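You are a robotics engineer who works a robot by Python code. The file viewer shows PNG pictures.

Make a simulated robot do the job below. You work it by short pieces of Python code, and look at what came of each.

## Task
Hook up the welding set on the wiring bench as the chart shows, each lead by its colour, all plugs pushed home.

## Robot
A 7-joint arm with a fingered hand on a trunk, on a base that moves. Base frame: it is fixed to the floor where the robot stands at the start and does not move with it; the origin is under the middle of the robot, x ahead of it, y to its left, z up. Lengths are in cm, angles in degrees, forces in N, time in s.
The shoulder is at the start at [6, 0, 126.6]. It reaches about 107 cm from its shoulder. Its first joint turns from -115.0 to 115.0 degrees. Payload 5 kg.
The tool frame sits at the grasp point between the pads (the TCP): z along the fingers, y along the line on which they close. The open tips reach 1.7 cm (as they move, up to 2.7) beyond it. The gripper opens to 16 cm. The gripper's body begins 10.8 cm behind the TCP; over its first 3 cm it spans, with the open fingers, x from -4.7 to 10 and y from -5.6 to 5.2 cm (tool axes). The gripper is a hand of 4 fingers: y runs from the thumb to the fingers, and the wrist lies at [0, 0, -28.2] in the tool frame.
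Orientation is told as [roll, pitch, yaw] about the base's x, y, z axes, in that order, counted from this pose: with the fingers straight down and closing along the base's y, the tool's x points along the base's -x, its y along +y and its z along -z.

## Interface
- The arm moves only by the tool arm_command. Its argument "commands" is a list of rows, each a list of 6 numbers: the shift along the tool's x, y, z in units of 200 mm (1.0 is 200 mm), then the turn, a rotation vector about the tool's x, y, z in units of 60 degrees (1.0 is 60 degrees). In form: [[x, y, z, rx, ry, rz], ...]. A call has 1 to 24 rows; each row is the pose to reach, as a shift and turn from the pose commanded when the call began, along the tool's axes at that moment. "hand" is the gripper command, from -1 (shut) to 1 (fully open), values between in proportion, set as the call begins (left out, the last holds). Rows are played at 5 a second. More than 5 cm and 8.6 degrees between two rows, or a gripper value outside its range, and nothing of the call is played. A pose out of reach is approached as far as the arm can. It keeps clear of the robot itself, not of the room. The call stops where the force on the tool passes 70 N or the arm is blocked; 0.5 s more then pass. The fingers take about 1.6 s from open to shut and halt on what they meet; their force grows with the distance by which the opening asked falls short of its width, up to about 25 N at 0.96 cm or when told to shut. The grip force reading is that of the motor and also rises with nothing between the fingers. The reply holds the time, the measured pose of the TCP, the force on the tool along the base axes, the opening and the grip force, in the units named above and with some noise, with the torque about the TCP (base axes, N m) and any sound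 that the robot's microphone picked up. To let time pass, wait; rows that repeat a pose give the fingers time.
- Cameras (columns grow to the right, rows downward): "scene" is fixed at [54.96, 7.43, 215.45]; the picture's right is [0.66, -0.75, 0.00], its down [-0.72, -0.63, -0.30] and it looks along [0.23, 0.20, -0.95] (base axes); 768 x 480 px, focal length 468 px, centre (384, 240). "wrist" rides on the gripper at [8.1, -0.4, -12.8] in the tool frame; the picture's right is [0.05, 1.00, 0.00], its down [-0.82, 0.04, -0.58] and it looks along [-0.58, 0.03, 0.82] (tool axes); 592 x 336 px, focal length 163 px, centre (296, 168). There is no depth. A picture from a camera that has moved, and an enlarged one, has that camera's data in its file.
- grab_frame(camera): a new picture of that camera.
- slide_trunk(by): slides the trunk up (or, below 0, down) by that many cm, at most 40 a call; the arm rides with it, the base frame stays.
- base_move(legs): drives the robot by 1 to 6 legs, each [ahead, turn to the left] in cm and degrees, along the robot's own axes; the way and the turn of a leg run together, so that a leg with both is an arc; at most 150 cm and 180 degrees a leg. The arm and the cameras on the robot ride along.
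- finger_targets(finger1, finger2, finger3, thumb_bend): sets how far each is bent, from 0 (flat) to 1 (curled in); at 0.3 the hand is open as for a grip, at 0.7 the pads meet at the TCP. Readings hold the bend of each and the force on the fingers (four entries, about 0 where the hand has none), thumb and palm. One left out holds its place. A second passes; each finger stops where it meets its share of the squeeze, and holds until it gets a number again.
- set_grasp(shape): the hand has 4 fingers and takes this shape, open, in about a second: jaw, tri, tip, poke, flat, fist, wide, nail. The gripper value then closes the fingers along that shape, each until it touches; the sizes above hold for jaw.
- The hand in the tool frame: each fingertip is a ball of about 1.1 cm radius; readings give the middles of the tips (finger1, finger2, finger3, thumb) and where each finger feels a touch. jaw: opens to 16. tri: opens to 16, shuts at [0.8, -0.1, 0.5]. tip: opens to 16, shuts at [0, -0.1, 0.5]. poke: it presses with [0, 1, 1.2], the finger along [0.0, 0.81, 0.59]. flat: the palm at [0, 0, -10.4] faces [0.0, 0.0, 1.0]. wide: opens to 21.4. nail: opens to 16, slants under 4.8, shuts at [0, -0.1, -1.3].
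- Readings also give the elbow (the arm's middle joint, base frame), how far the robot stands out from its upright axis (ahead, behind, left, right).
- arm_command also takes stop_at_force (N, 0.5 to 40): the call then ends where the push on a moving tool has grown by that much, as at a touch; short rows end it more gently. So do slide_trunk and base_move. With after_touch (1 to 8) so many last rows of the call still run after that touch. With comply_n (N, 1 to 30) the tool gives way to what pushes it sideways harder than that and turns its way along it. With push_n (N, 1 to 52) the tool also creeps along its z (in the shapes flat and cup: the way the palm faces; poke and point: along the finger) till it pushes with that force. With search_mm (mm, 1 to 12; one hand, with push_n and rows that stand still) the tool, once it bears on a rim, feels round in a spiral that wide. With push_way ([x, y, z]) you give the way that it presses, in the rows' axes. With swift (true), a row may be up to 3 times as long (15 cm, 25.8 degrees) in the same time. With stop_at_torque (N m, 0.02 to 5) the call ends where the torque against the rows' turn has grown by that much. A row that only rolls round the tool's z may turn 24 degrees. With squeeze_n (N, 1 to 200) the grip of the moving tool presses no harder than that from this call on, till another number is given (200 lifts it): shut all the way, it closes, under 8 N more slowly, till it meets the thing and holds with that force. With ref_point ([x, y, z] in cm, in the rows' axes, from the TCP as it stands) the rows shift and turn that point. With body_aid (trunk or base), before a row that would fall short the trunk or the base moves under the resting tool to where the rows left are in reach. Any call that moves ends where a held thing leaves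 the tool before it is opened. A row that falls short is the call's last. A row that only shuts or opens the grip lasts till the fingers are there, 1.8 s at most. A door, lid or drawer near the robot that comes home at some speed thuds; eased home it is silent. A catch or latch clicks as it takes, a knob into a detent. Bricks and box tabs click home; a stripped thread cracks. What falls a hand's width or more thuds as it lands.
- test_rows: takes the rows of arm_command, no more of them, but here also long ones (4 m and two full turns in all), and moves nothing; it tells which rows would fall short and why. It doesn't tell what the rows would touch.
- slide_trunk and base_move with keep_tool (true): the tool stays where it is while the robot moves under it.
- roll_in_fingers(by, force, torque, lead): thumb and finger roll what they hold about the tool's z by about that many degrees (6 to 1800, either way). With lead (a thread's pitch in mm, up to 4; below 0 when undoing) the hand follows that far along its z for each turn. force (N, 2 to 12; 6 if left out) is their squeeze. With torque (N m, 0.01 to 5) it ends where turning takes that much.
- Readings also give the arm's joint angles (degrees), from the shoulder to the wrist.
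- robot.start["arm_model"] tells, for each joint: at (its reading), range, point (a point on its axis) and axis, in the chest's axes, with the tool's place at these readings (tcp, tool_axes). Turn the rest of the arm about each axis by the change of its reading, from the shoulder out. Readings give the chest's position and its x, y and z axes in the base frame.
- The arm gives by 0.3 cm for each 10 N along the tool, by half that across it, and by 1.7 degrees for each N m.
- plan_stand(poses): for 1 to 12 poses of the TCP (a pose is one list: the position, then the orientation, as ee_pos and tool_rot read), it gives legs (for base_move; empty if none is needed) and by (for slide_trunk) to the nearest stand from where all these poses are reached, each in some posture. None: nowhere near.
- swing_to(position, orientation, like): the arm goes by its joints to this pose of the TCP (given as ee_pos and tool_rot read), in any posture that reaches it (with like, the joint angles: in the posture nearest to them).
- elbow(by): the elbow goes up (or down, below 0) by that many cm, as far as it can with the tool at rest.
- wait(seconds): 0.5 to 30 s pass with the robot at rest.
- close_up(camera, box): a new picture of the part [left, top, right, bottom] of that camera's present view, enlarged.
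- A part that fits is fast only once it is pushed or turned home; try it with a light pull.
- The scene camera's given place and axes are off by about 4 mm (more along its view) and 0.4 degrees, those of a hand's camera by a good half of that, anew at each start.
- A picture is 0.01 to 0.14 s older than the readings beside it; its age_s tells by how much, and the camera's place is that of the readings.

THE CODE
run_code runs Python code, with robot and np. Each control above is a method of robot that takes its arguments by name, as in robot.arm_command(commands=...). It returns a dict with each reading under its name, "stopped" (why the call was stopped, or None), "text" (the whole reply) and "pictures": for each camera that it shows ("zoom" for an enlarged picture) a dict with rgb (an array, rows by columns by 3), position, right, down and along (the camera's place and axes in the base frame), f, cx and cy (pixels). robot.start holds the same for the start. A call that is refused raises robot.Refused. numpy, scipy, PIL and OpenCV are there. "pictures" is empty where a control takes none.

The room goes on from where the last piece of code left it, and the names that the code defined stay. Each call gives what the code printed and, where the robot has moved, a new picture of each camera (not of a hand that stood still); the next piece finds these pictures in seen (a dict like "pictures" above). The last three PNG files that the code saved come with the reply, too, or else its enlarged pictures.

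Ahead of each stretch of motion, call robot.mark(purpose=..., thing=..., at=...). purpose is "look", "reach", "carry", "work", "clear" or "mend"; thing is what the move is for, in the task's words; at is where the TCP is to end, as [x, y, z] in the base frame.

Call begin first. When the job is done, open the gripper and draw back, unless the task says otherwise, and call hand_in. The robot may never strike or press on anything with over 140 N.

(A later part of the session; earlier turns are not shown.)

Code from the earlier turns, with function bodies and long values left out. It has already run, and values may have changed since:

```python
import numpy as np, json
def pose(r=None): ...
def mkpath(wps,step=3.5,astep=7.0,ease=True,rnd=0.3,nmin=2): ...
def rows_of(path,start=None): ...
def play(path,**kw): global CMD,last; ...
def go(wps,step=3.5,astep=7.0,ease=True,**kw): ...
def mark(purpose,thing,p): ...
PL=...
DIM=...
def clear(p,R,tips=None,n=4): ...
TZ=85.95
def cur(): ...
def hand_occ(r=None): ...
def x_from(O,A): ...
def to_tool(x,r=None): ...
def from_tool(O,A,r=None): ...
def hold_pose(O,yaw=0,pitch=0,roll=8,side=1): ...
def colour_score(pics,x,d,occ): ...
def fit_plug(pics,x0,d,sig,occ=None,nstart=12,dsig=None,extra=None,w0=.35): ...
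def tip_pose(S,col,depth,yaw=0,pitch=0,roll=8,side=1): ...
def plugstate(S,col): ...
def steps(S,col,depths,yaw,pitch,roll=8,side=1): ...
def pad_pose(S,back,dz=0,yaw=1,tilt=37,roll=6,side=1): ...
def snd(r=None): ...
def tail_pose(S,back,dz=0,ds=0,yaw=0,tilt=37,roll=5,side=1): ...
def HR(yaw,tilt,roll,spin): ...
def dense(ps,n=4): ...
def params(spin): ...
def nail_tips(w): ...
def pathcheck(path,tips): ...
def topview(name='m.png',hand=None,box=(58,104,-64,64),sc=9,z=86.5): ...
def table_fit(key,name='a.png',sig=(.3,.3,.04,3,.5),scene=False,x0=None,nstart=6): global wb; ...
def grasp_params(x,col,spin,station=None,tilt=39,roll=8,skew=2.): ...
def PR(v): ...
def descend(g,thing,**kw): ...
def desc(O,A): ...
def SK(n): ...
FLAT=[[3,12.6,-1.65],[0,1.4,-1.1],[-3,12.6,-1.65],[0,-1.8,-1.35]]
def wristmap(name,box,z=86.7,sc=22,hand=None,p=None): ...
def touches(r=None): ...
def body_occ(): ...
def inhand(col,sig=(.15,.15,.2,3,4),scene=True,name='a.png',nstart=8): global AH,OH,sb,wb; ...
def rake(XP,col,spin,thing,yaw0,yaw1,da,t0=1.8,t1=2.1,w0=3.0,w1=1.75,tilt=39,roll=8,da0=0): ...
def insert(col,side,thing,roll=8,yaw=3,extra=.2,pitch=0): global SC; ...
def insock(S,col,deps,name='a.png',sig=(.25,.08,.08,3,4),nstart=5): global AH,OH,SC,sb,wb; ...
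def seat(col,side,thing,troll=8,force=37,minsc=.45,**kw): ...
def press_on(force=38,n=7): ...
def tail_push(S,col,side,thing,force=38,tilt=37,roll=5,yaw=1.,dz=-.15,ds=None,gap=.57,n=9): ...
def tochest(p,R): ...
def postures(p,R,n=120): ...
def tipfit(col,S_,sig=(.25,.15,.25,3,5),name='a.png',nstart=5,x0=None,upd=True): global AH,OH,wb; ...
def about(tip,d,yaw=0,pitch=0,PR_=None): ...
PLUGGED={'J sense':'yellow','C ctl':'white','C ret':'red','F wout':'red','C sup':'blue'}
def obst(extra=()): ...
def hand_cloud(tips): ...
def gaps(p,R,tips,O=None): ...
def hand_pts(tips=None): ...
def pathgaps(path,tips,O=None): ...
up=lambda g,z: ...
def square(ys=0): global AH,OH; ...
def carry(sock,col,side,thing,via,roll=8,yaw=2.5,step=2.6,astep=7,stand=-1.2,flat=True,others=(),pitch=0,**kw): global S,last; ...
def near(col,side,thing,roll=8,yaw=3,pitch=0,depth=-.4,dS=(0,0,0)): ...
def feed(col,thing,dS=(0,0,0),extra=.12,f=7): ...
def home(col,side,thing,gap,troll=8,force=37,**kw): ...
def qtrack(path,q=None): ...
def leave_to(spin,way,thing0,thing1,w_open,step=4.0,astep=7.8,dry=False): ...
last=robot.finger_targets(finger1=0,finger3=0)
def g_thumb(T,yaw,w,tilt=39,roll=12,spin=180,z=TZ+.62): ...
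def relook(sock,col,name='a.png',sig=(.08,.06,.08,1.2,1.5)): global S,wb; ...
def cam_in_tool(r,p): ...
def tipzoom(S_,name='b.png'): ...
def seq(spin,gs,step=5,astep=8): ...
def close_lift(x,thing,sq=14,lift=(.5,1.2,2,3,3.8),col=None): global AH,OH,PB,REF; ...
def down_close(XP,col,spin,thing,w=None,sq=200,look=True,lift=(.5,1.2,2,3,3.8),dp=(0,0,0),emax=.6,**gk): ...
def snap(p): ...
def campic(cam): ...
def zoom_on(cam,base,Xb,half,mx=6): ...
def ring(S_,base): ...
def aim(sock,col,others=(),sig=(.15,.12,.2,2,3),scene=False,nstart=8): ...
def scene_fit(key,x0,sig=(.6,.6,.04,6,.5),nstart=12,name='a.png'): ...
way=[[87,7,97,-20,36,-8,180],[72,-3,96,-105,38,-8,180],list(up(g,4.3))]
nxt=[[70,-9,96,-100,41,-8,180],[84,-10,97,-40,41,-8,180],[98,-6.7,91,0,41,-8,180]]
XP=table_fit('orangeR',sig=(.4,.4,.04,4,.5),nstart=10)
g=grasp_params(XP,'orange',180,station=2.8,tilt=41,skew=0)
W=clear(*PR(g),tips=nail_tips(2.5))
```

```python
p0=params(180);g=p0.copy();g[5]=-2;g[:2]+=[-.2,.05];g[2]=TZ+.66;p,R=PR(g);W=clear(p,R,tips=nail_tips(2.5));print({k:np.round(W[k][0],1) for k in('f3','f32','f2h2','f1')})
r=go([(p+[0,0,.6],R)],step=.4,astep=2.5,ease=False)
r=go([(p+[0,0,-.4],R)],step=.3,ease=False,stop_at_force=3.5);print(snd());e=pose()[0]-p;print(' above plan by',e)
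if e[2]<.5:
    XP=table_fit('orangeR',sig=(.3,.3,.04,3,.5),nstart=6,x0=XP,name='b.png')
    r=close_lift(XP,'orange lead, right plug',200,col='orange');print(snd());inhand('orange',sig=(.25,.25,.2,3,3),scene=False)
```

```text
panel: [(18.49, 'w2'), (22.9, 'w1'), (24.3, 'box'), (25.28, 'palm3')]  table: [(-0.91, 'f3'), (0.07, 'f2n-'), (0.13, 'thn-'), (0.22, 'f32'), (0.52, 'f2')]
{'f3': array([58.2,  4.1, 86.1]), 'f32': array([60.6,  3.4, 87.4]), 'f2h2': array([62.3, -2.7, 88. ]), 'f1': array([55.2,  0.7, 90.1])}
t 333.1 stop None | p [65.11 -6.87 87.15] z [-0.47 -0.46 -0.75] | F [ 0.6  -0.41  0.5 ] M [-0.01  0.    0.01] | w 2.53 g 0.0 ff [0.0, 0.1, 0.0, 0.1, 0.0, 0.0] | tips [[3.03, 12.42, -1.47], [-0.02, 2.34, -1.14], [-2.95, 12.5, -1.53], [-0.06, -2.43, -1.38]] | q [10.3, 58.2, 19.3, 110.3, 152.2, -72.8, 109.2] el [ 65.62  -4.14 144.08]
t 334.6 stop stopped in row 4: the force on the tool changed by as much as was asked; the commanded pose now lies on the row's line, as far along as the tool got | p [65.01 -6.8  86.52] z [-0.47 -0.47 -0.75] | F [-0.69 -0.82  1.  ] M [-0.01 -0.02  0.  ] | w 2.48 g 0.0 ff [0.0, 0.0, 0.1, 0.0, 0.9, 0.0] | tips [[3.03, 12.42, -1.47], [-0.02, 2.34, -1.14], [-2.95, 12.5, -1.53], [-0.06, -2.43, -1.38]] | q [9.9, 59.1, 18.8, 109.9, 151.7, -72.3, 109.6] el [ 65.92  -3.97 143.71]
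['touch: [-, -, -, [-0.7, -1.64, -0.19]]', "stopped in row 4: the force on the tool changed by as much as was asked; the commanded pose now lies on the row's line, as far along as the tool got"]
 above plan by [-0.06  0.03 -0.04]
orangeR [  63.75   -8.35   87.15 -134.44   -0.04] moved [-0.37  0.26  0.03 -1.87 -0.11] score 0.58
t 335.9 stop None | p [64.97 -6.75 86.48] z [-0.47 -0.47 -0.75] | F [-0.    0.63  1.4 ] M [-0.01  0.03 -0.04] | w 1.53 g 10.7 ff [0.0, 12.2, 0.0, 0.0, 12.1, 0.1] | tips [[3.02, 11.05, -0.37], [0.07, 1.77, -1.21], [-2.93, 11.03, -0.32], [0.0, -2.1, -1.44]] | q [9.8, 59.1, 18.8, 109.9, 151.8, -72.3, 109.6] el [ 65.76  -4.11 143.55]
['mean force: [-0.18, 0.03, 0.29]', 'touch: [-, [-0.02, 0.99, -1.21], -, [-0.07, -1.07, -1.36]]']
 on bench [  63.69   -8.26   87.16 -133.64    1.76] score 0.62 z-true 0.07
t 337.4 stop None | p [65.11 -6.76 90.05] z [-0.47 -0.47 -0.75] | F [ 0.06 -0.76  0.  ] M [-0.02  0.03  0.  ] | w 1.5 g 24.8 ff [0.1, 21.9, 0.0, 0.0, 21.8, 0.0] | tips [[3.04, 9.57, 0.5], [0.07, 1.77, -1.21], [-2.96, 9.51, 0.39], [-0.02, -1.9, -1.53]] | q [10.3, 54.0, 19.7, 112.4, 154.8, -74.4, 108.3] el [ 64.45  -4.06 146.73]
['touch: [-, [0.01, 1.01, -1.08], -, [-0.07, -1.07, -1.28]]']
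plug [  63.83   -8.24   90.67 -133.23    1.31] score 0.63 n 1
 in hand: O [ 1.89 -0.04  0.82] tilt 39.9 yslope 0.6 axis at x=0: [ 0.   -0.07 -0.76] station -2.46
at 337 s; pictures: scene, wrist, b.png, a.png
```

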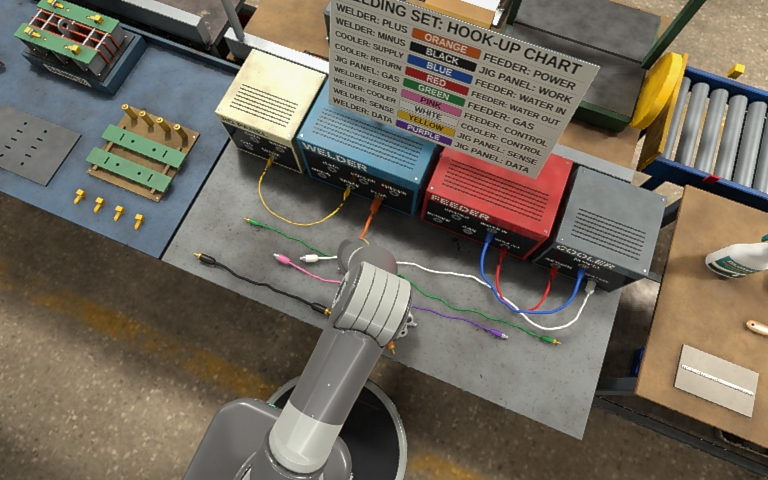

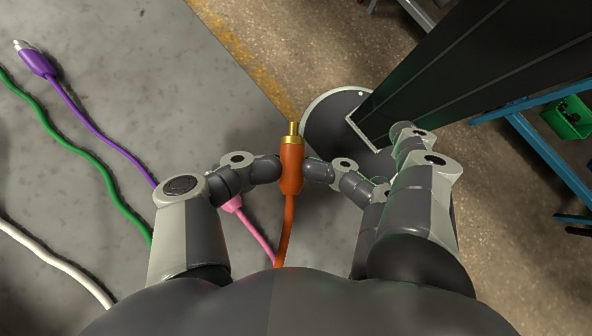

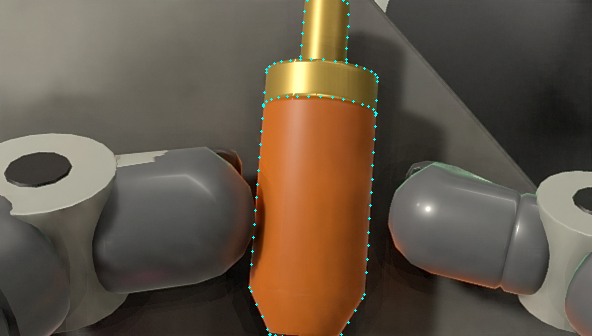

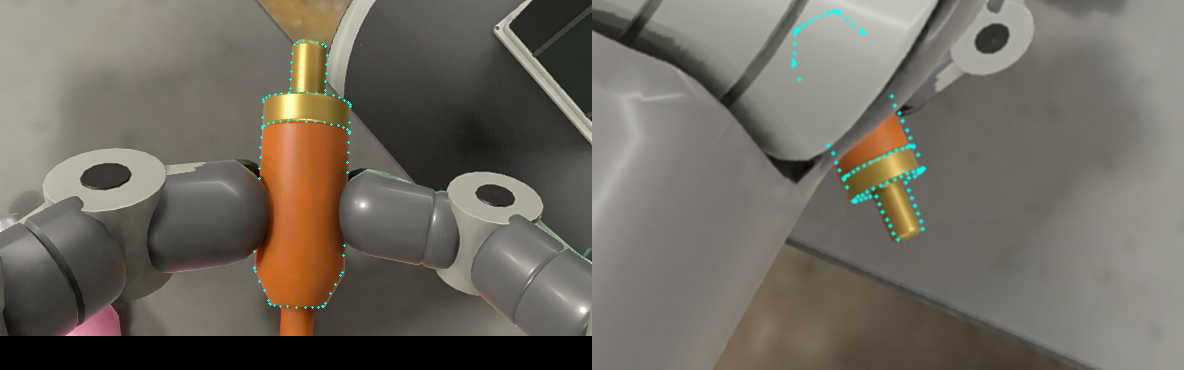

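```python
via=[[68.5,-13,94.5,-108],[79,-14,97,-62],[91,-8.5,94.5,-17]]
S=SK('F power');path=mkpath([hold_pose(v[:3],v[3],0,8,-1) for v in via]+[tip_pose(S,'orange',-1.2,-2,0,8,-1)],2.8,7);qtrack(path);pathgaps(path,FLAT)
def carry(sock,col,side,thing,via,roll=8,yaw=2.5,step=2.6,astep=7,stand=-1.2,flat=True,others=(),pitch=0,scene=False,**kw):
    global last,S
    S=SK(sock);w=tip_pose(S,col,stand,yaw*side,pitch,roll,side);w0=tip_pose(S,col,stand-1.2,yaw*side,pitch,roll,side)
    wps=[hold_pose(v[:3],v[3],0,roll,side) for v in via]+[w0,w];path=mkpath(wps,step,astep);pathgaps(path,FLAT)
    mark('carry',thing,w[0])
    if flat:last=robot.finger_targets(finger1=0,finger3=0)
    r=play(path,**kw);print(snd())
    return aim(sock,col,others,sig=(.2,.2,.25,4,5),nstart=12,scene=scene)
dS=carry('F power','orange',-1,'orange lead, right plug',via=via,yaw=2,others=['F ctl','F gas'],step=2.8)
```

```text
q7 39..106 end [ 31.  57.  30. 112.  44. -37.  39.] min|q6| 37
 rows 22 | plugs (0.62, 'f1', 18) | panel (2.65, 'f1', 21) | table (3.4, 'f3', 0)
 rows 22 | plugs (0.58, 'f1', 18) | panel (2.65, 'f1', 21) | table (3.4, 'f3', 0)
t 344.0 stop None | p [97.03 -6.87 90.51] z [ 0.64 -0.12 -0.76] | F [ 0.09 -0.03 -0.7 ] M [-0.01  0.01 -0.01] | w 13.43 g 21.7 ff [0.1, 21.9, 0.0, 0.0, 21.8, 0.0] | tips [[3.04, 12.58, -1.53], [0.07, 1.77, -1.21], [-3.01, 12.43, -1.49], [-0.06, -1.99, -1.44]] | q [30.6, 56.9, 30.1, 111.8, 43.1, -37.8, 40.0] el [ 61.53 -15.27 145.5 ]
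['touch: [-, [0.01, 1.14, -1.1], -, [-0.08, -1.11, -1.35]]']
plug [99.01 -6.83 91.07 -1.54  0.17] score 0.60 n 1
 in hand: O [ 1.87 -0.02  0.84] tilt 39.9 yslope -0.0 axis at x=0: [ 0.   -0.02 -0.73] station -2.44
   F power [ 0.07 -0.09 -0.02] inl 1.00
   F ctl [ 0.13 -0.13 -0.08] inl 0.99
   F gas [ 0.06 -0.07 -0.01] inl 1.00
  dS [ 0.08 -0.09 -0.03]
 tip-socket [-1.26 -0.19  0.2 ] yaw,pitch [-1.54  0.17]
at 344 s; pictures: scene, wrist, a.png
```

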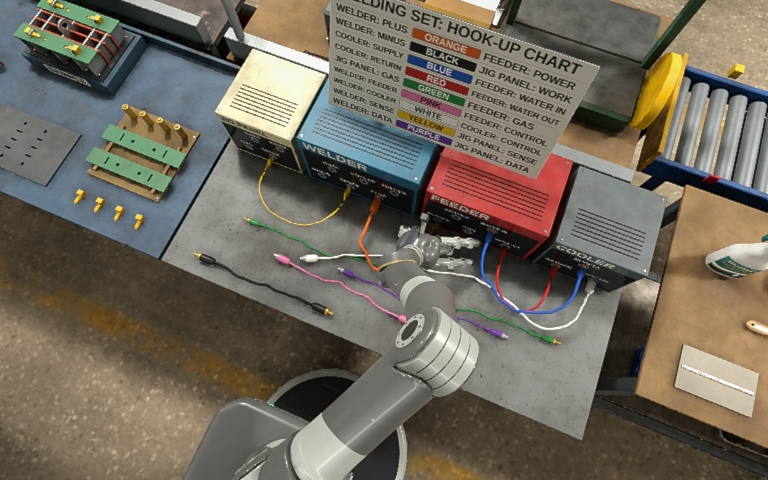

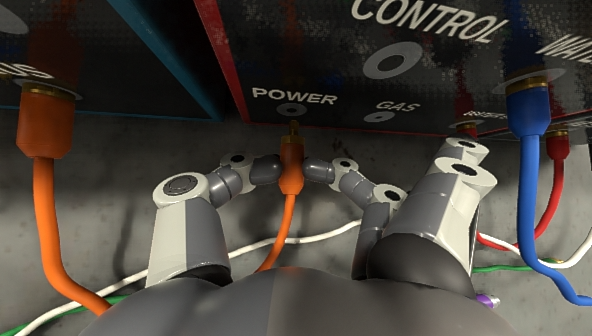

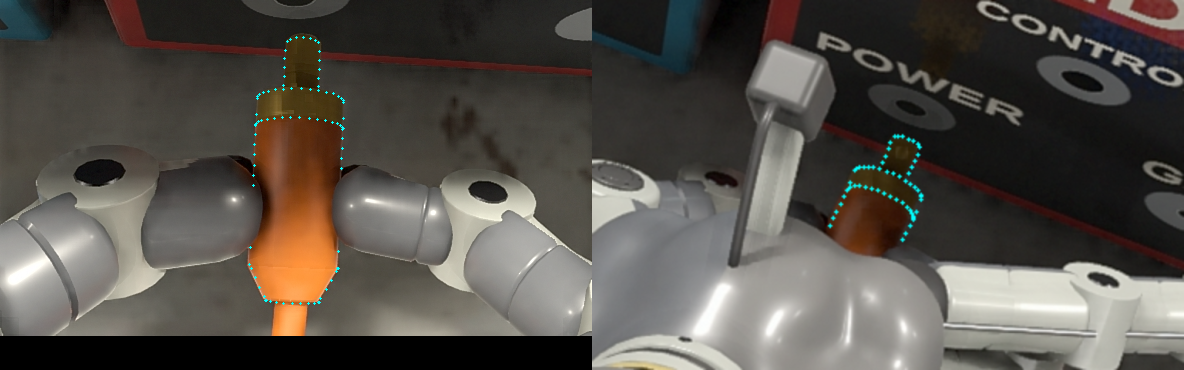

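```python
def finish(sock,col,side,thing,dS,others=(),yaw=1.5,pitch=0,bz=0,f=8,troll=8,roll=8,tol=.22,scene=False,extra=.15,**kw):
    Lp=DIM[col][0]
    r=near(col,side,thing,yaw=yaw,pitch=pitch,depth=-.38,dS=dS+[0,0,bz],roll=roll)
    dS=aim(sock,col,others,scene=scene);t=plugstate(S+dS+[0,0,bz],col)
    if np.abs(t[1:]).max()>tol:print('OFF LINE');tipzoom(S+dS);return dS
    gap=feed(col,thing,dS=dS+[0,0,bz],f=f,extra=extra)
    if gap<Lp-.45 and SC>.33:return home(col,side,thing,min(gap,Lp*.5),troll=troll,**kw)
    print('NOT SURE IT IS IN');tipzoom(S,'c.png');return gap
ok=finish('F power','orange',-1,'orange lead, right plug',dS,['F ctl','F gas'],yaw=2)
```

```text
t 345.1 stop None | p [97.84 -6.49 90.31] z [ 0.64 -0.13 -0.76] | F [-0.32 -0.    0.  ] M [ 0.    0.   -0.01] | w 13.43 g 21.8 ff [0.0, 21.9, 0.0, 0.0, 21.8, 0.0] | tips [[3.04, 12.58, -1.53], [0.07, 1.77, -1.21], [-3.01, 12.43, -1.49], [-0.06, -1.99, -1.44]] | q [28.7, 57.1, 29.0, 110.0, 45.5, -36.8, 38.7] el [ 61.79 -14.25 145.26]
 tip-socket [-0.45  0.16 -0.01] yaw,pitch [-2.13 -0.1 ]
plug [99.83 -6.47 90.87 -2.13 -0.04] score 0.61 n 1
 in hand: O [ 1.89 -0.01  0.84] tilt 39.8 yslope -0.0 axis at x=0: [ 0.   -0.01 -0.74] station -2.47
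   F power [ 0.1  -0.01 -0.14] inl 0.94
   F ctl [ 0.1  -0.03 -0.12] inl 0.98
   F gas [ 0.06  0.   -0.07] inl 1.00
  dS [ 0.09 -0.01 -0.12]
 tip-socket [-0.44  0.07  0.08] yaw,pitch [-2.13 -0.04]
 tip-socket [-0.44  0.07  0.08] yaw,pitch [-2.13 -0.04]
 tip-socket [-0.44  0.07  0.08] yaw,pitch [-2.13 -0.04]
t 346.9 stop None | p [99.02 -6.49 90.22] z [ 0.64 -0.13 -0.76] | F [-6.55  2.48  0.1 ] M [-0.02 -0.13  0.08] | w 13.42 g 25.0 ff [0.0, 23.5, 0.1, 0.0, 24.9, 0.0] | tips [[3.04, 12.58, -1.53], [0.07, 1.77, -1.21], [-3.01, 12.43, -1.49], [0.1, -2.05, -1.46]] | q [28.5, 58.3, 29.2, 107.4, 46.7, -35.7, 36.3] el [ 62.65 -14.02 144.48]
['touch: [-, [0.02, 1.08, -1.09], -, [0.01, -1.08, -1.22]]']
 tip-socket [ 0.83  0.07 -0.12] yaw,pitch [-2.03  0.06]
gap 0.68 score 0.60 [(1.45, 0.28), (0.88, 0.47), (0.68, 0.6)]
 tip-socket [0.82 0.1  0.04] yaw,pitch [-1.63  2.27]
t 348.4 stop None | p [95.47 -6.78 89.68] z [ 0.6  -0.12 -0.79] | F [ 0.89 -0.19  0.1 ] M [-0.    0.03  0.  ] | w 2.86 g 0.1 ff [0.0, 0.1, 0.0, 0.0, 0.1, 0.1] | tips [[2.96, 12.44, -1.57], [0.05, 2.48, -1.23], [-3.01, 12.43, -1.49], [-0.02, -2.7, -1.37]] | q [30.2, 56.3, 29.1, 112.5, 45.8, -35.4, 36.9] el [ 61.75 -14.75 145.71]
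 off by [-0.2  -0.07  0.08]
t 352.9 stop None | p [96.78 -6.86 89.35] z [ 0.6  -0.12 -0.79] | F [-36.33  -0.62   0.4 ] M [ 0.01 -0.39  0.11] | w 0.92 g 20.6 ff [0.1, 4.9, 0.0, 0.0, 12.2, 0.0] | tips [[2.93, 10.25, 0.06], [0.0, 1.16, -1.48], [-2.98, 10.33, 0.08], [-0.05, -1.44, -1.75]] | q [28.5, 57.1, 27.7, 109.2, 47.1, -32.5, 34.9] el [ 62.02 -14.17 144.93]
['mean force: [-33.59, -11.87, -0.24]', 'touch: [-, [0.75, 0.47, -0.82], -, [0.68, -0.61, -0.63]]', 'heard: snap']
gap -0.03 score 0.60 [(0.59, 0.34), (-0.03, 0.6)]
 tip-socket [ 1.53 -0.03  0.04] yaw,pitch [0.15 2.72]
SNAP
at 353 s; pictures: scene, wrist, b.png, a.png
```

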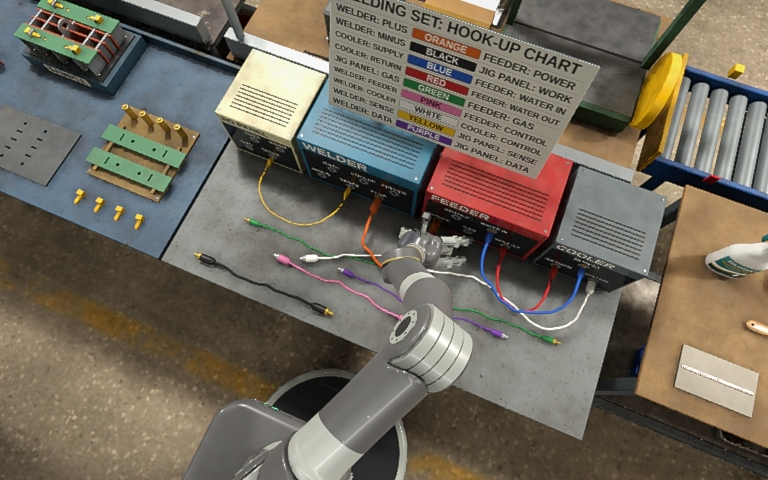

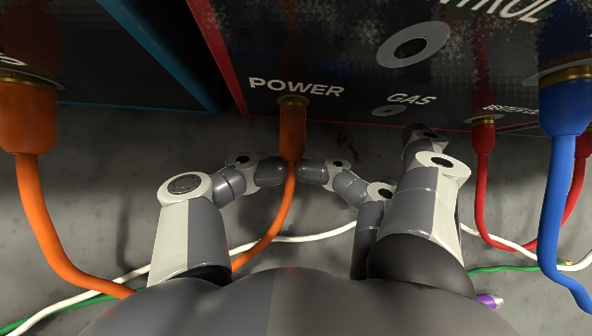

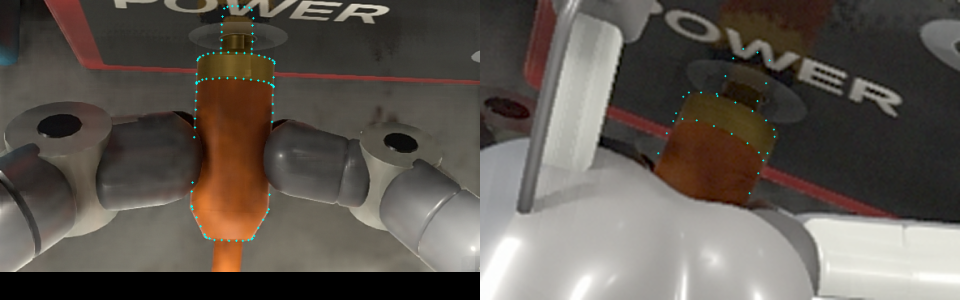

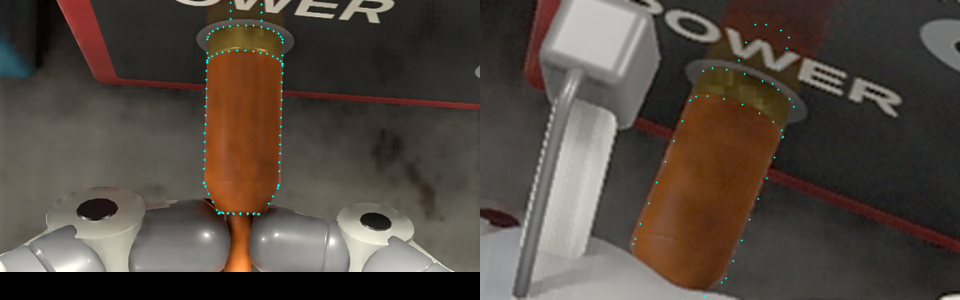

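```python
PLUGGED['F power']='orange'
topview('m.png',box=(60,104,-58,58),sc=10)
XP=scene_fit('whiteL',PL['whiteL'])
```

```text
whiteL [ 77.47  24.47  87.06 115.84  -0.1 ] score 0.50
at 353 s; pictures: m.png, a.png
```

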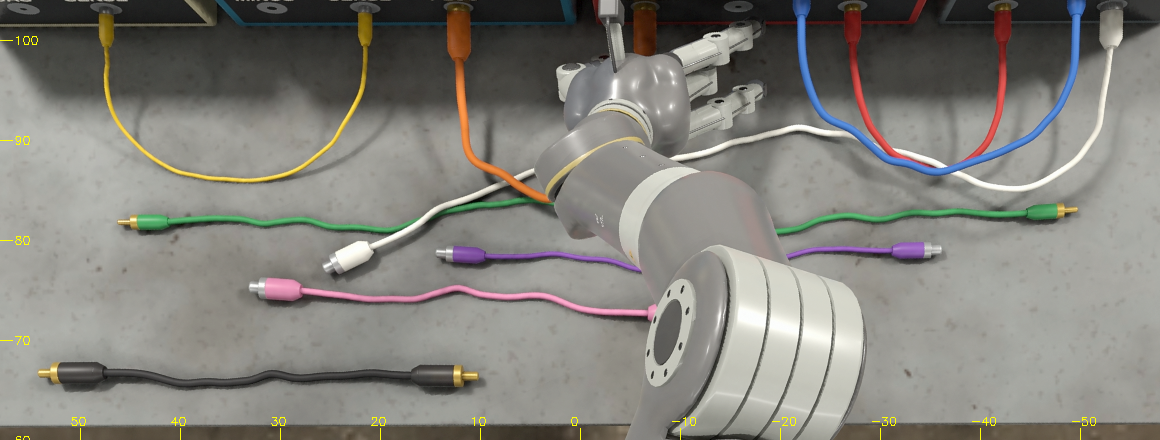

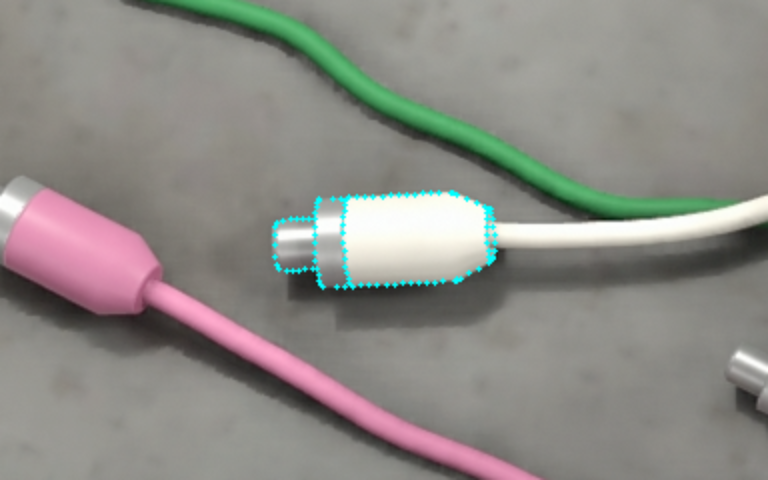

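```python
gB=grasp_params(XP,'white',180,station=2.3,tilt=41,roll=6,skew=2);gA=grasp_params(XP,'white',0,station=2.3,tilt=39,roll=8,skew=0);gA[6]=360
wayB=[[86,-2,98,25,36,-8,180],[79.5,17,95.5,98,39,-6,180],list(up(gB,4.3))]
wayA=[[86,-2,99,20,32,-5,205],[79.5,17,96,98,36,6,335],list(up(gA,4.3))]
for way,g_,sp,ro in((wayB,gB,180,-8),(wayA,gA,360,8)):
    seq(180,way+[g_]);seq(180,way+[g_]+[[82,21,95,80,40,ro,sp],[91,17,98,25,40,ro,sp],[99,15.8,98,0,40,ro,sp]])
WB=clear(*PR(gB),tips=nail_tips(2.4));topview('m.png',hand=[WB],box=(62,100,0,45),sc=18);
```

```text
q7 -28..32 end [ 34.  77.  49.  99. -30.  42. -28.] min|q6| 1
   every row is in reach
 q7 -27..38 end [ -5.  47.  19. 105.  79. -35.  32.] min|q6| 2
   every row is in reach
 q7 35..115 end [ -5.  63.   2.  88.  21.  67. 115.] min|q6| 0
   every row is in reach
 q7 35..128 end [-25.  45. -14. 108. 159.  15. 126.] min|q6| 1
   every row is in reach
 panel: [(9.28, 'f3'), (10.83, 'f32'), (11.49, 'f1'), (12.39, 'w2')]  table: [(-0.05, 'f3'), (-0.0, 'thn-'), (0.14, 'f2n-'), (0.31, 'thh2'), (0.32, 'th')]
at 353 s; pictures: scene, wrist, m.png
```

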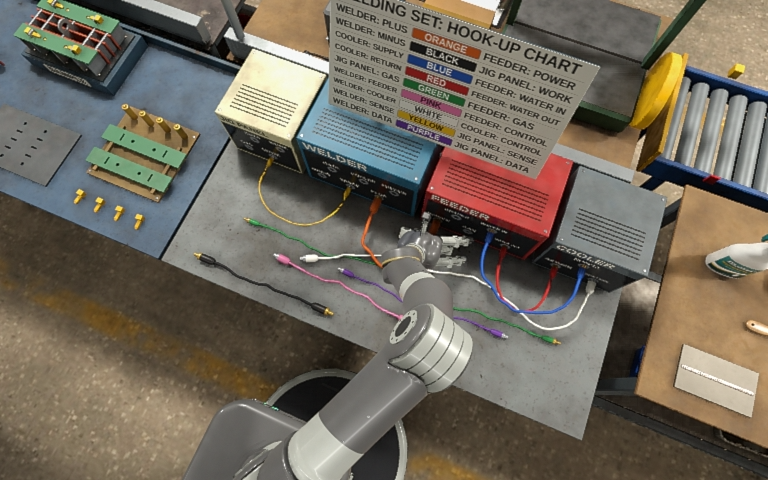

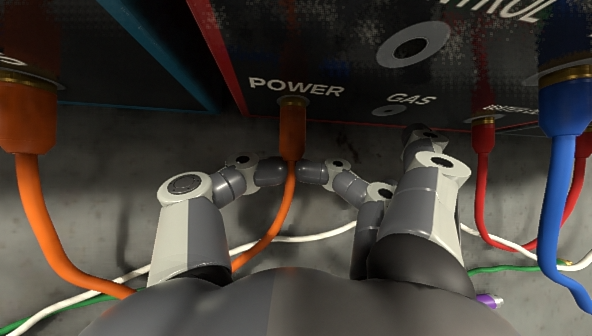

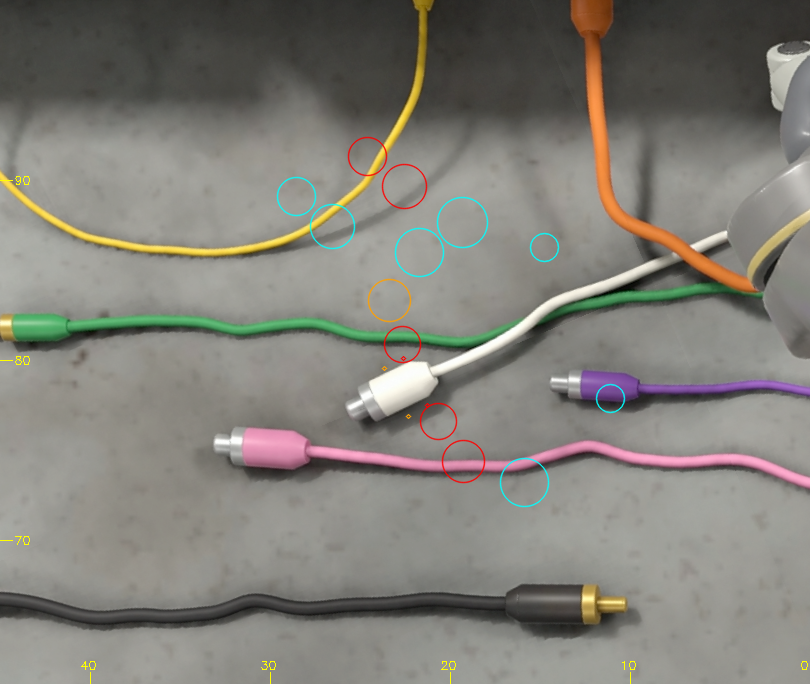

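```python
gA=grasp_params(XP,'white',0,station=2.2,tilt=39,roll=7.5,skew=2);gA[6]=360
wayA=[[86,-2,99,20,32,-5,205],[79.5,17,96,98,36,6,335],list(up(gA,4.0))]
r=leave_to(180,wayA,'orange lead, right plug','white lead, left plug',2.35)
XP=table_fit('whiteL',sig=(.3,.3,.04,2,.5),nstart=10)
```

```text
rows 17 | plugs (3.01, 'f1', 0) | panel (7.57, 'w2', 16) | table (3.96, 'f1', 9)
 q7 34..115 end [ -6.  59.   2.  90.  18.  70. 115.] min|q6| 3
t 354.2 stop None | p [91.14 -4.42 95.61] z [ 0.58  0.01 -0.82] | F [-0.38  0.13  0.9 ] M [ 0.   -0.03  0.01] | w 2.44 g 0.1 ff [0.0, 0.1, 0.1, 0.1, 0.0, 0.0] | tips [[3.02, 12.34, -1.49], [-0.02, 2.29, -1.16], [-3.04, 12.38, -1.53], [-0.03, -2.41, -1.39]] | q [37.8, 46.0, 35.0, 121.7, 43.2, -24.6, 38.8] el [ 55.83 -15.76 151.41]
t 357.9 stop None | p [78.17 22.71 90.69] z [-0.39  0.51 -0.77] | F [-0.38  0.76 -0.1 ] M [0.02 0.03 0.04] | w 2.42 g 0.0 ff [0.1, 0.1, 0.0, 0.0, 0.1, 0.1] | tips [[3.02, 12.34, -1.49], [-0.02, 2.29, -1.16], [-2.98, 12.45, -1.5], [-0.03, -2.41, -1.39]] | q [-5.4, 58.3, 2.8, 90.9, 17.9, 69.5, 115.6] el [ 65.73   4.31 144.15]
[]
whiteL [ 77.38  24.66  86.98 115.44  -0.6 ] moved [-0.09  0.19 -0.07 -0.4  -0.6 ] score 0.47
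at 358 s; pictures: scene, wrist, a.png
```

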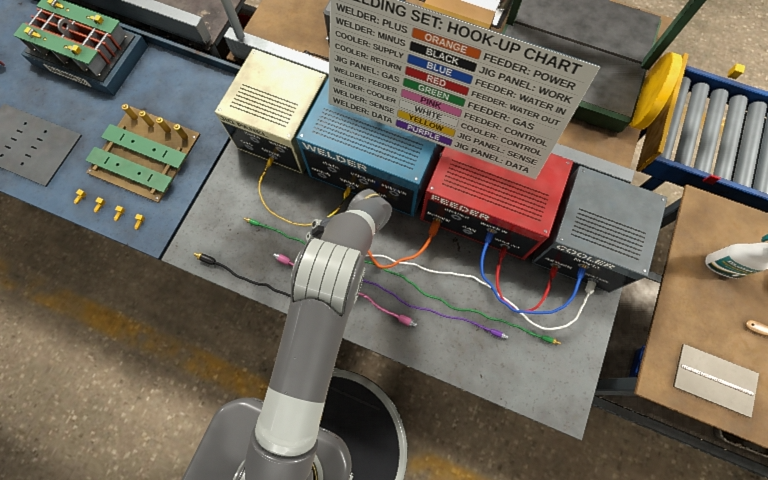

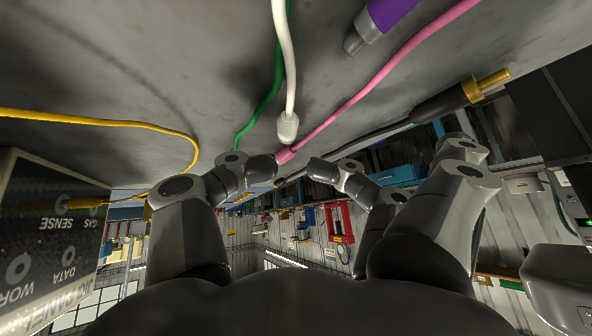

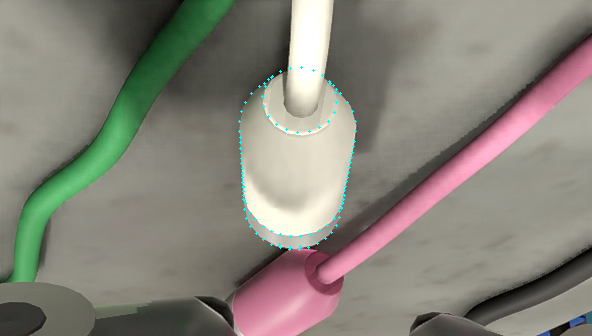

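```python
r=down_close(XP,'white',0,'white lead, left plug',station=2.2,tilt=39,roll=7.5,skew=2,emax=.55,lift=(.5,1.2,2,3))
```

```text
t 359.0 stop None | p [78.22 22.49 87.61] z [-0.38  0.52 -0.77] | F [-0.57 -0.44  0.2 ] M [ 0.   -0.03  0.02] | w 2.42 g 0.0 ff [0.1, 0.1, 0.1, 0.0, 0.0, 0.0] | tips [[3.02, 12.34, -1.49], [-0.02, 2.29, -1.16], [-2.98, 12.45, -1.5], [-0.03, -2.41, -1.39]] | q [-5.1, 61.8, 2.9, 89.6, 19.9, 66.8, 114.5] el [ 66.78   4.41 141.78]
t 360.4 stop stopped in row 5: the force on the tool changed by as much as was asked; the commanded pose now lies on the row's line, as far along as the tool got | p [78.37 22.64 86.86] z [-0.37  0.52 -0.77] | F [0.57 0.76 3.  ] M [ 0.02 -0.06  0.03] | w 2.42 g 0.1 ff [0.0, 0.0, 0.0, 0.1, 0.0, 0.0] | tips [[3.02, 12.34, -1.49], [-0.02, 2.29, -1.16], [-2.98, 12.45, -1.5], [0.05, -2.4, -1.45]] | q [-5.2, 62.5, 2.9, 89.2, 20.3, 66.3, 114.3] el [ 67.     4.35 141.41]
["stopped in row 5: the force on the tool changed by as much as was asked; the commanded pose now lies on the row's line, as far along as the tool got"]
 above plan by [ 0.21 -0.    0.33]
t 361.7 stop None | p [78.27 22.59 87.03] z [-0.38  0.51 -0.77] | F [-0.25  0.19  1.1 ] M [-0.02 -0.   -0.03] | w 1.2 g 11.4 ff [0.2, 15.6, 0.1, 0.0, 15.5, 0.0] | tips [[2.97, 11.3, -0.53], [-0.04, 1.56, -1.18], [-3.05, 11.24, -0.46], [0.0, -1.9, -1.44]] | q [-5.3, 62.6, 2.7, 89.1, 20.0, 66.7, 114.6] el [ 67.07   4.25 141.62]
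['mean force: [0.21, 0.62, 1.87]', 'touch: [-, [0.07, 0.94, -0.29], -, [-0.02, -1.18, -0.38]]']
 on bench [ 77.43  24.55  87.02 117.25  -0.83] score 0.38 z-true -0.03
t 363.0 stop None | p [78.23 22.69 89.87] z [-0.38  0.51 -0.77] | F [-0.95  0.31  0.2 ] M [ 0.01 -0.   -0.01] | w 1.13 g 10.7 ff [0.0, 10.2, 0.0, 0.0, 10.4, 0.0] | tips [[2.98, 9.41, 0.45], [-0.05, 1.63, -1.07], [-3.04, 9.43, 0.51], [0.0, -1.9, -1.44]] | q [-5.7, 58.9, 2.4, 91.0, 19.3, 68.5, 115.1] el [ 66.21   4.43 143.54]
['touch: [-, [0.21, 0.95, -0.46], -, [0.07, -1.11, -0.48]]']
plug [ 77.36  24.67  89.87 117.19  -0.02] score 0.37 n 1
plug [ 77.1   24.57  89.99 115.43   2.93] score 0.35 n 2
 in hand: O [-1.76  0.15  1.3 ] tilt 35.8 yslope -1.5 axis at x=0: [0.   0.21 0.02] station -2.18
at 363 s; pictures: scene, wrist, b.png, a.png
```

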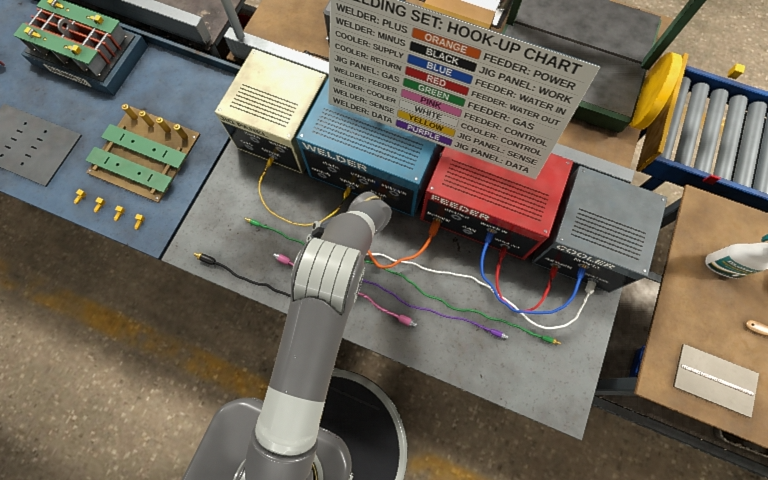

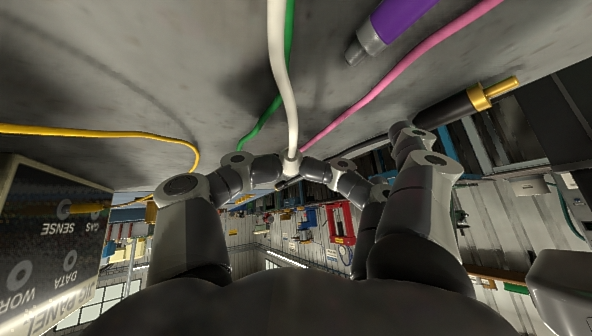

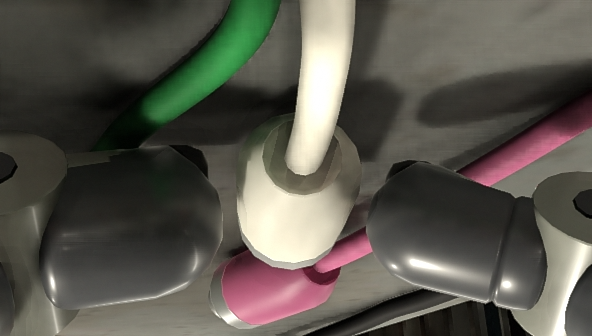

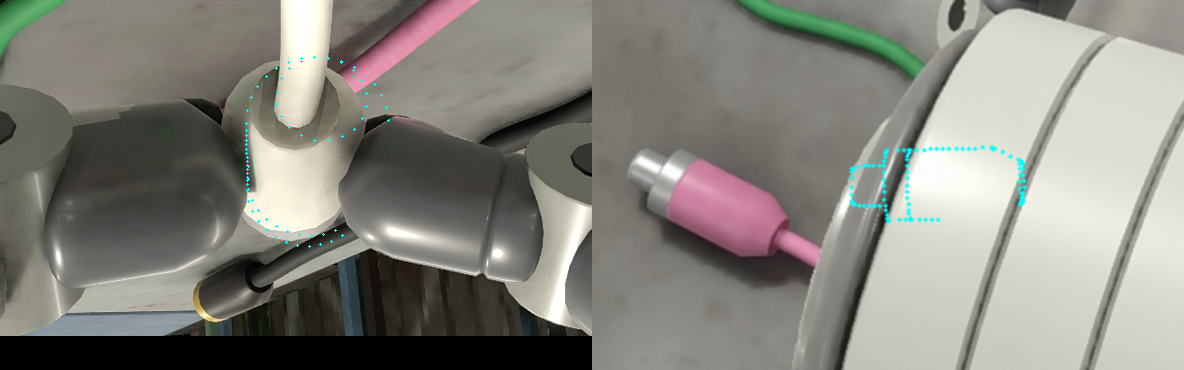

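```python
OH,AH=to_tool(np.array([77.36,24.67,89.87,117.19,0.]));desc(OH,AH)
via=[[83.5,24,93.5,85],[91.5,19.3,97,35]]
S=SK('W cooler');path=mkpath([hold_pose(v[:3],v[3],0,8,1) for v in via]+[tip_pose(S,'white',-1.2,3,0,8,1)],2.8,7);qtrack(path);print(robot.test_rows(commands=rows_of(path))['text'])
dS=carry('W cooler','white',1,'white lead, left plug',via=via,yaw=3,others=['W data','W minus','W feeder'],step=2.6)
```

```text
in hand: O [-1.69 -0.14  1.34] tilt 39.0 yslope -0.2 axis at x=0: [ 0.   -0.13 -0.02] station -2.17
 q7 117..130 end [-24.  43. -13. 111. 152.  17. 128.] min|q6| 17
every row is in reach
fingertips at the last pose, as now bent (base frame): [[81.9, 53.8, 97.0], [86.2, 46.7, 99.0], [86.5, 55.0, 100.8], [87.3, 43.3, 98.8]]
 rows 19 | plugs (4.32, 'camR', 0) | panel (2.76, 'f3', 18) | table (3.75, 'f2n+', 0)
t 368.3 stop None | p [97.14 15.95 98.  ] z [ 0.62  0.15 -0.77] | F [-0.28  0.09 -0.2 ] M [ 0.   -0.02  0.03] | w 13.45 g 9.5 ff [0.1, 9.6, 0.0, 0.0, 9.8, 0.0] | tips [[3.04, 12.6, -1.54], [-0.05, 1.63, -1.07], [-2.98, 12.59, -1.68], [0.0, -1.9, -1.44]] | q [-27.0, 43.5, -17.0, 111.7, 144.3, 18.8, 136.4] el [ 57.79  12.93 153.01]
['touch: [-, [0.22, 0.95, -0.42], -, [-0.02, -1.02, -0.54]]']
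plug [99.19 15.92 98.18  3.26  3.58] score 0.44 n 1
 in hand: O [-1.71 -0.13  1.14] tilt 35.5 yslope 0.4 axis at x=0: [ 0.   -0.14 -0.08] station -2.10
   W data [ 0.12  0.18 -0.07] inl 0.93
   W minus [ 0.03  0.12 -0.06] inl 1.00
  dS [ 0.08  0.15 -0.06]
 tip-socket [-1.46 -0.11  0.37] yaw,pitch [3.26 3.58]
at 368 s; pictures: scene, wrist, a.png
```

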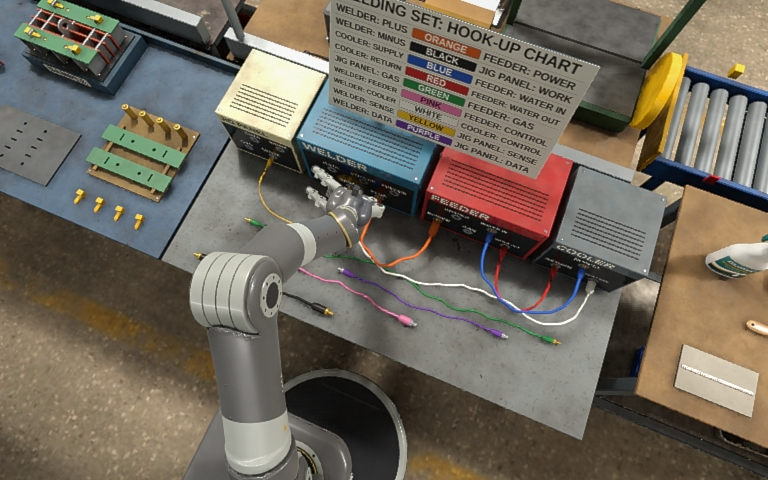

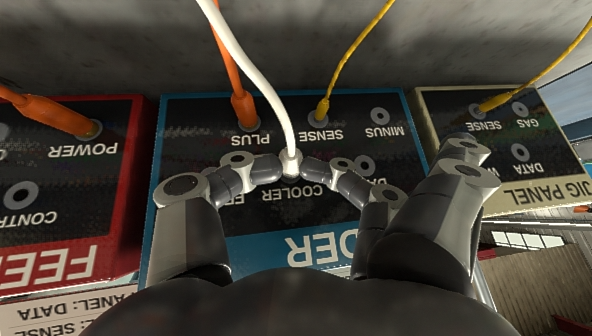

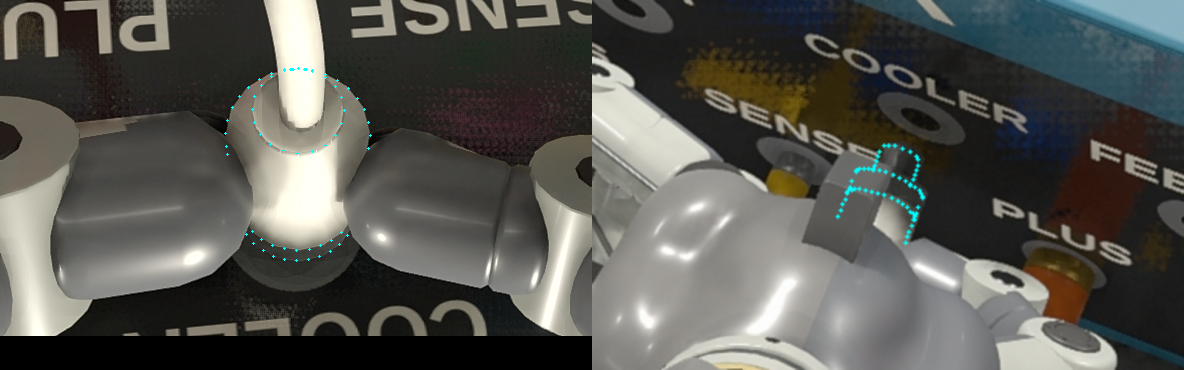

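```python
r=near('white',1,'white lead, left plug',yaw=2.5,pitch=1,depth=-.38,dS=dS)
dS=aim('W cooler','white',['W data','W minus','W feeder']);tipzoom(S+dS);print(gaps(*tip_pose(S+dS,'white',.75,2.5,1,8,1),last['fingertips']))
```

```text
t 369.3 stop None | p [98.3  16.13 97.83] z [ 0.59  0.13 -0.8 ] | F [-0.54  0.28  0.1 ] M [-0.01  0.    0.01] | w 13.45 g 9.9 ff [0.0, 9.7, 0.0, 0.1, 9.7, 0.0] | tips [[3.04, 12.6, -1.54], [-0.05, 1.63, -1.07], [-2.98, 12.59, -1.68], [0.0, -1.9, -1.44]] | q [-23.0, 43.8, -12.2, 107.9, 142.8, 11.9, 140.2] el [ 58.47  11.52 152.23]
 tip-socket [-0.3   0.03  0.07] yaw,pitch [2.35 1.03]
plug [100.33  16.07  98.01   2.43   3.36] score 0.49 n 1
 in hand: O [-1.75 -0.11  1.05] tilt 33.2 yslope 0.8 axis at x=0: [ 0.   -0.14 -0.1 ] station -2.09
   W data [ 0.02  0.16 -0.01] inl 1.00
   W minus [-0.05  0.14  0.  ] inl 1.00
  dS [-0.01  0.15 -0.01]
 tip-socket [-0.24  0.02  0.15] yaw,pitch [2.43 3.36]
plugs 5.62 thh2 | panel 0.19 f3 | table 11.40 f2n+
at 369 s; pictures: scene, wrist, a.png, b.png
```

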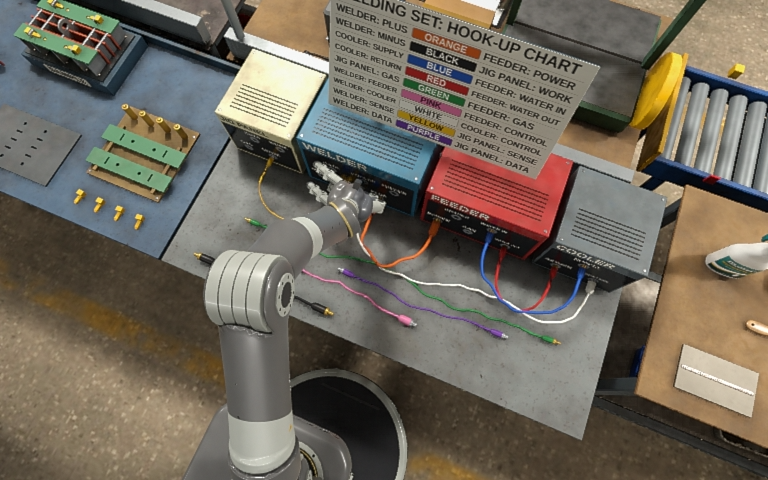

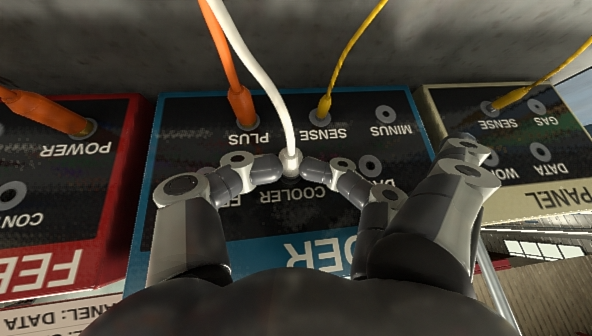

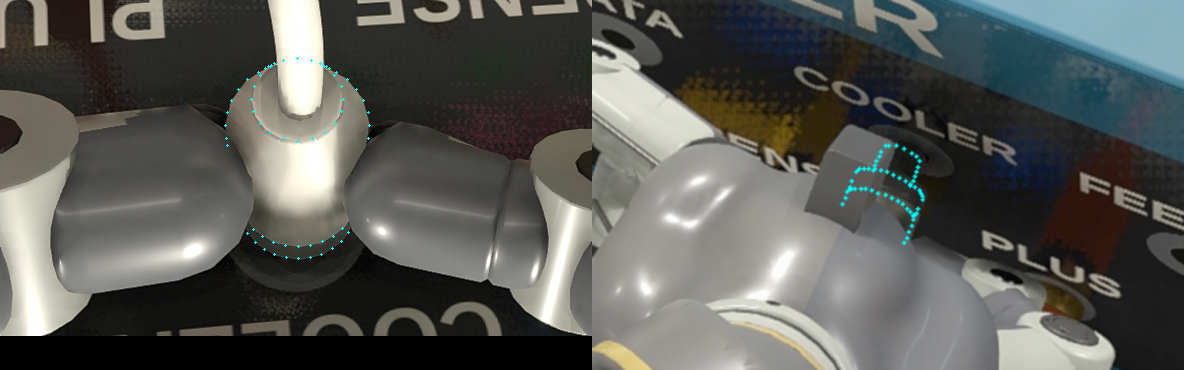

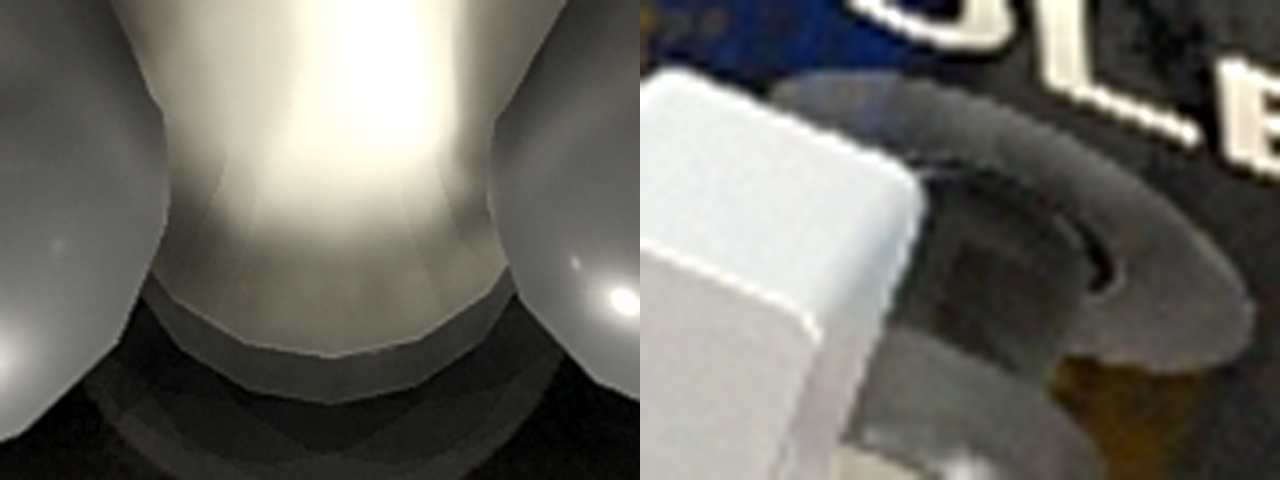

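```python
gap=feed('white','white lead, left plug',dS=dS+[0,0,-.02],f=7,extra=.1);tipzoom(S,'c.png')
```

```text
tip-socket [-0.24  0.02  0.17] yaw,pitch [2.43 3.36]
t 370.9 stop None | p [99.19 16.13 97.6 ] z [ 0.59  0.13 -0.8 ] | F [-2.88  0.22  0.3 ] M [ 0.02 -0.05  0.04] | w 13.49 g 11.1 ff [0.0, 11.1, 0.0, 0.1, 10.6, 0.0] | tips [[3.04, 12.6, -1.54], [0.02, 1.64, -1.25], [-2.98, 12.59, -1.68], [0.0, -1.9, -1.44]] | q [-21.4, 44.6, -10.8, 106.1, 142.1, 10.8, 140.7] el [ 59.1   10.83 151.79]
['touch: [-, [0.2, 0.78, -0.17], -, [0.42, -1.23, -0.27]]']
 tip-socket [ 0.65  0.18 -0.09] yaw,pitch [2.53 3.26]
gap 0.95 score 0.30 [(0.95, 0.3), (0.82, 0.29), (0.36, 0.26)]
 tip-socket [ 0.1  -0.01 -0.06] yaw,pitch [ 0.54 -0.49]
at 371 s; pictures: scene, wrist, b.png, c.png
```

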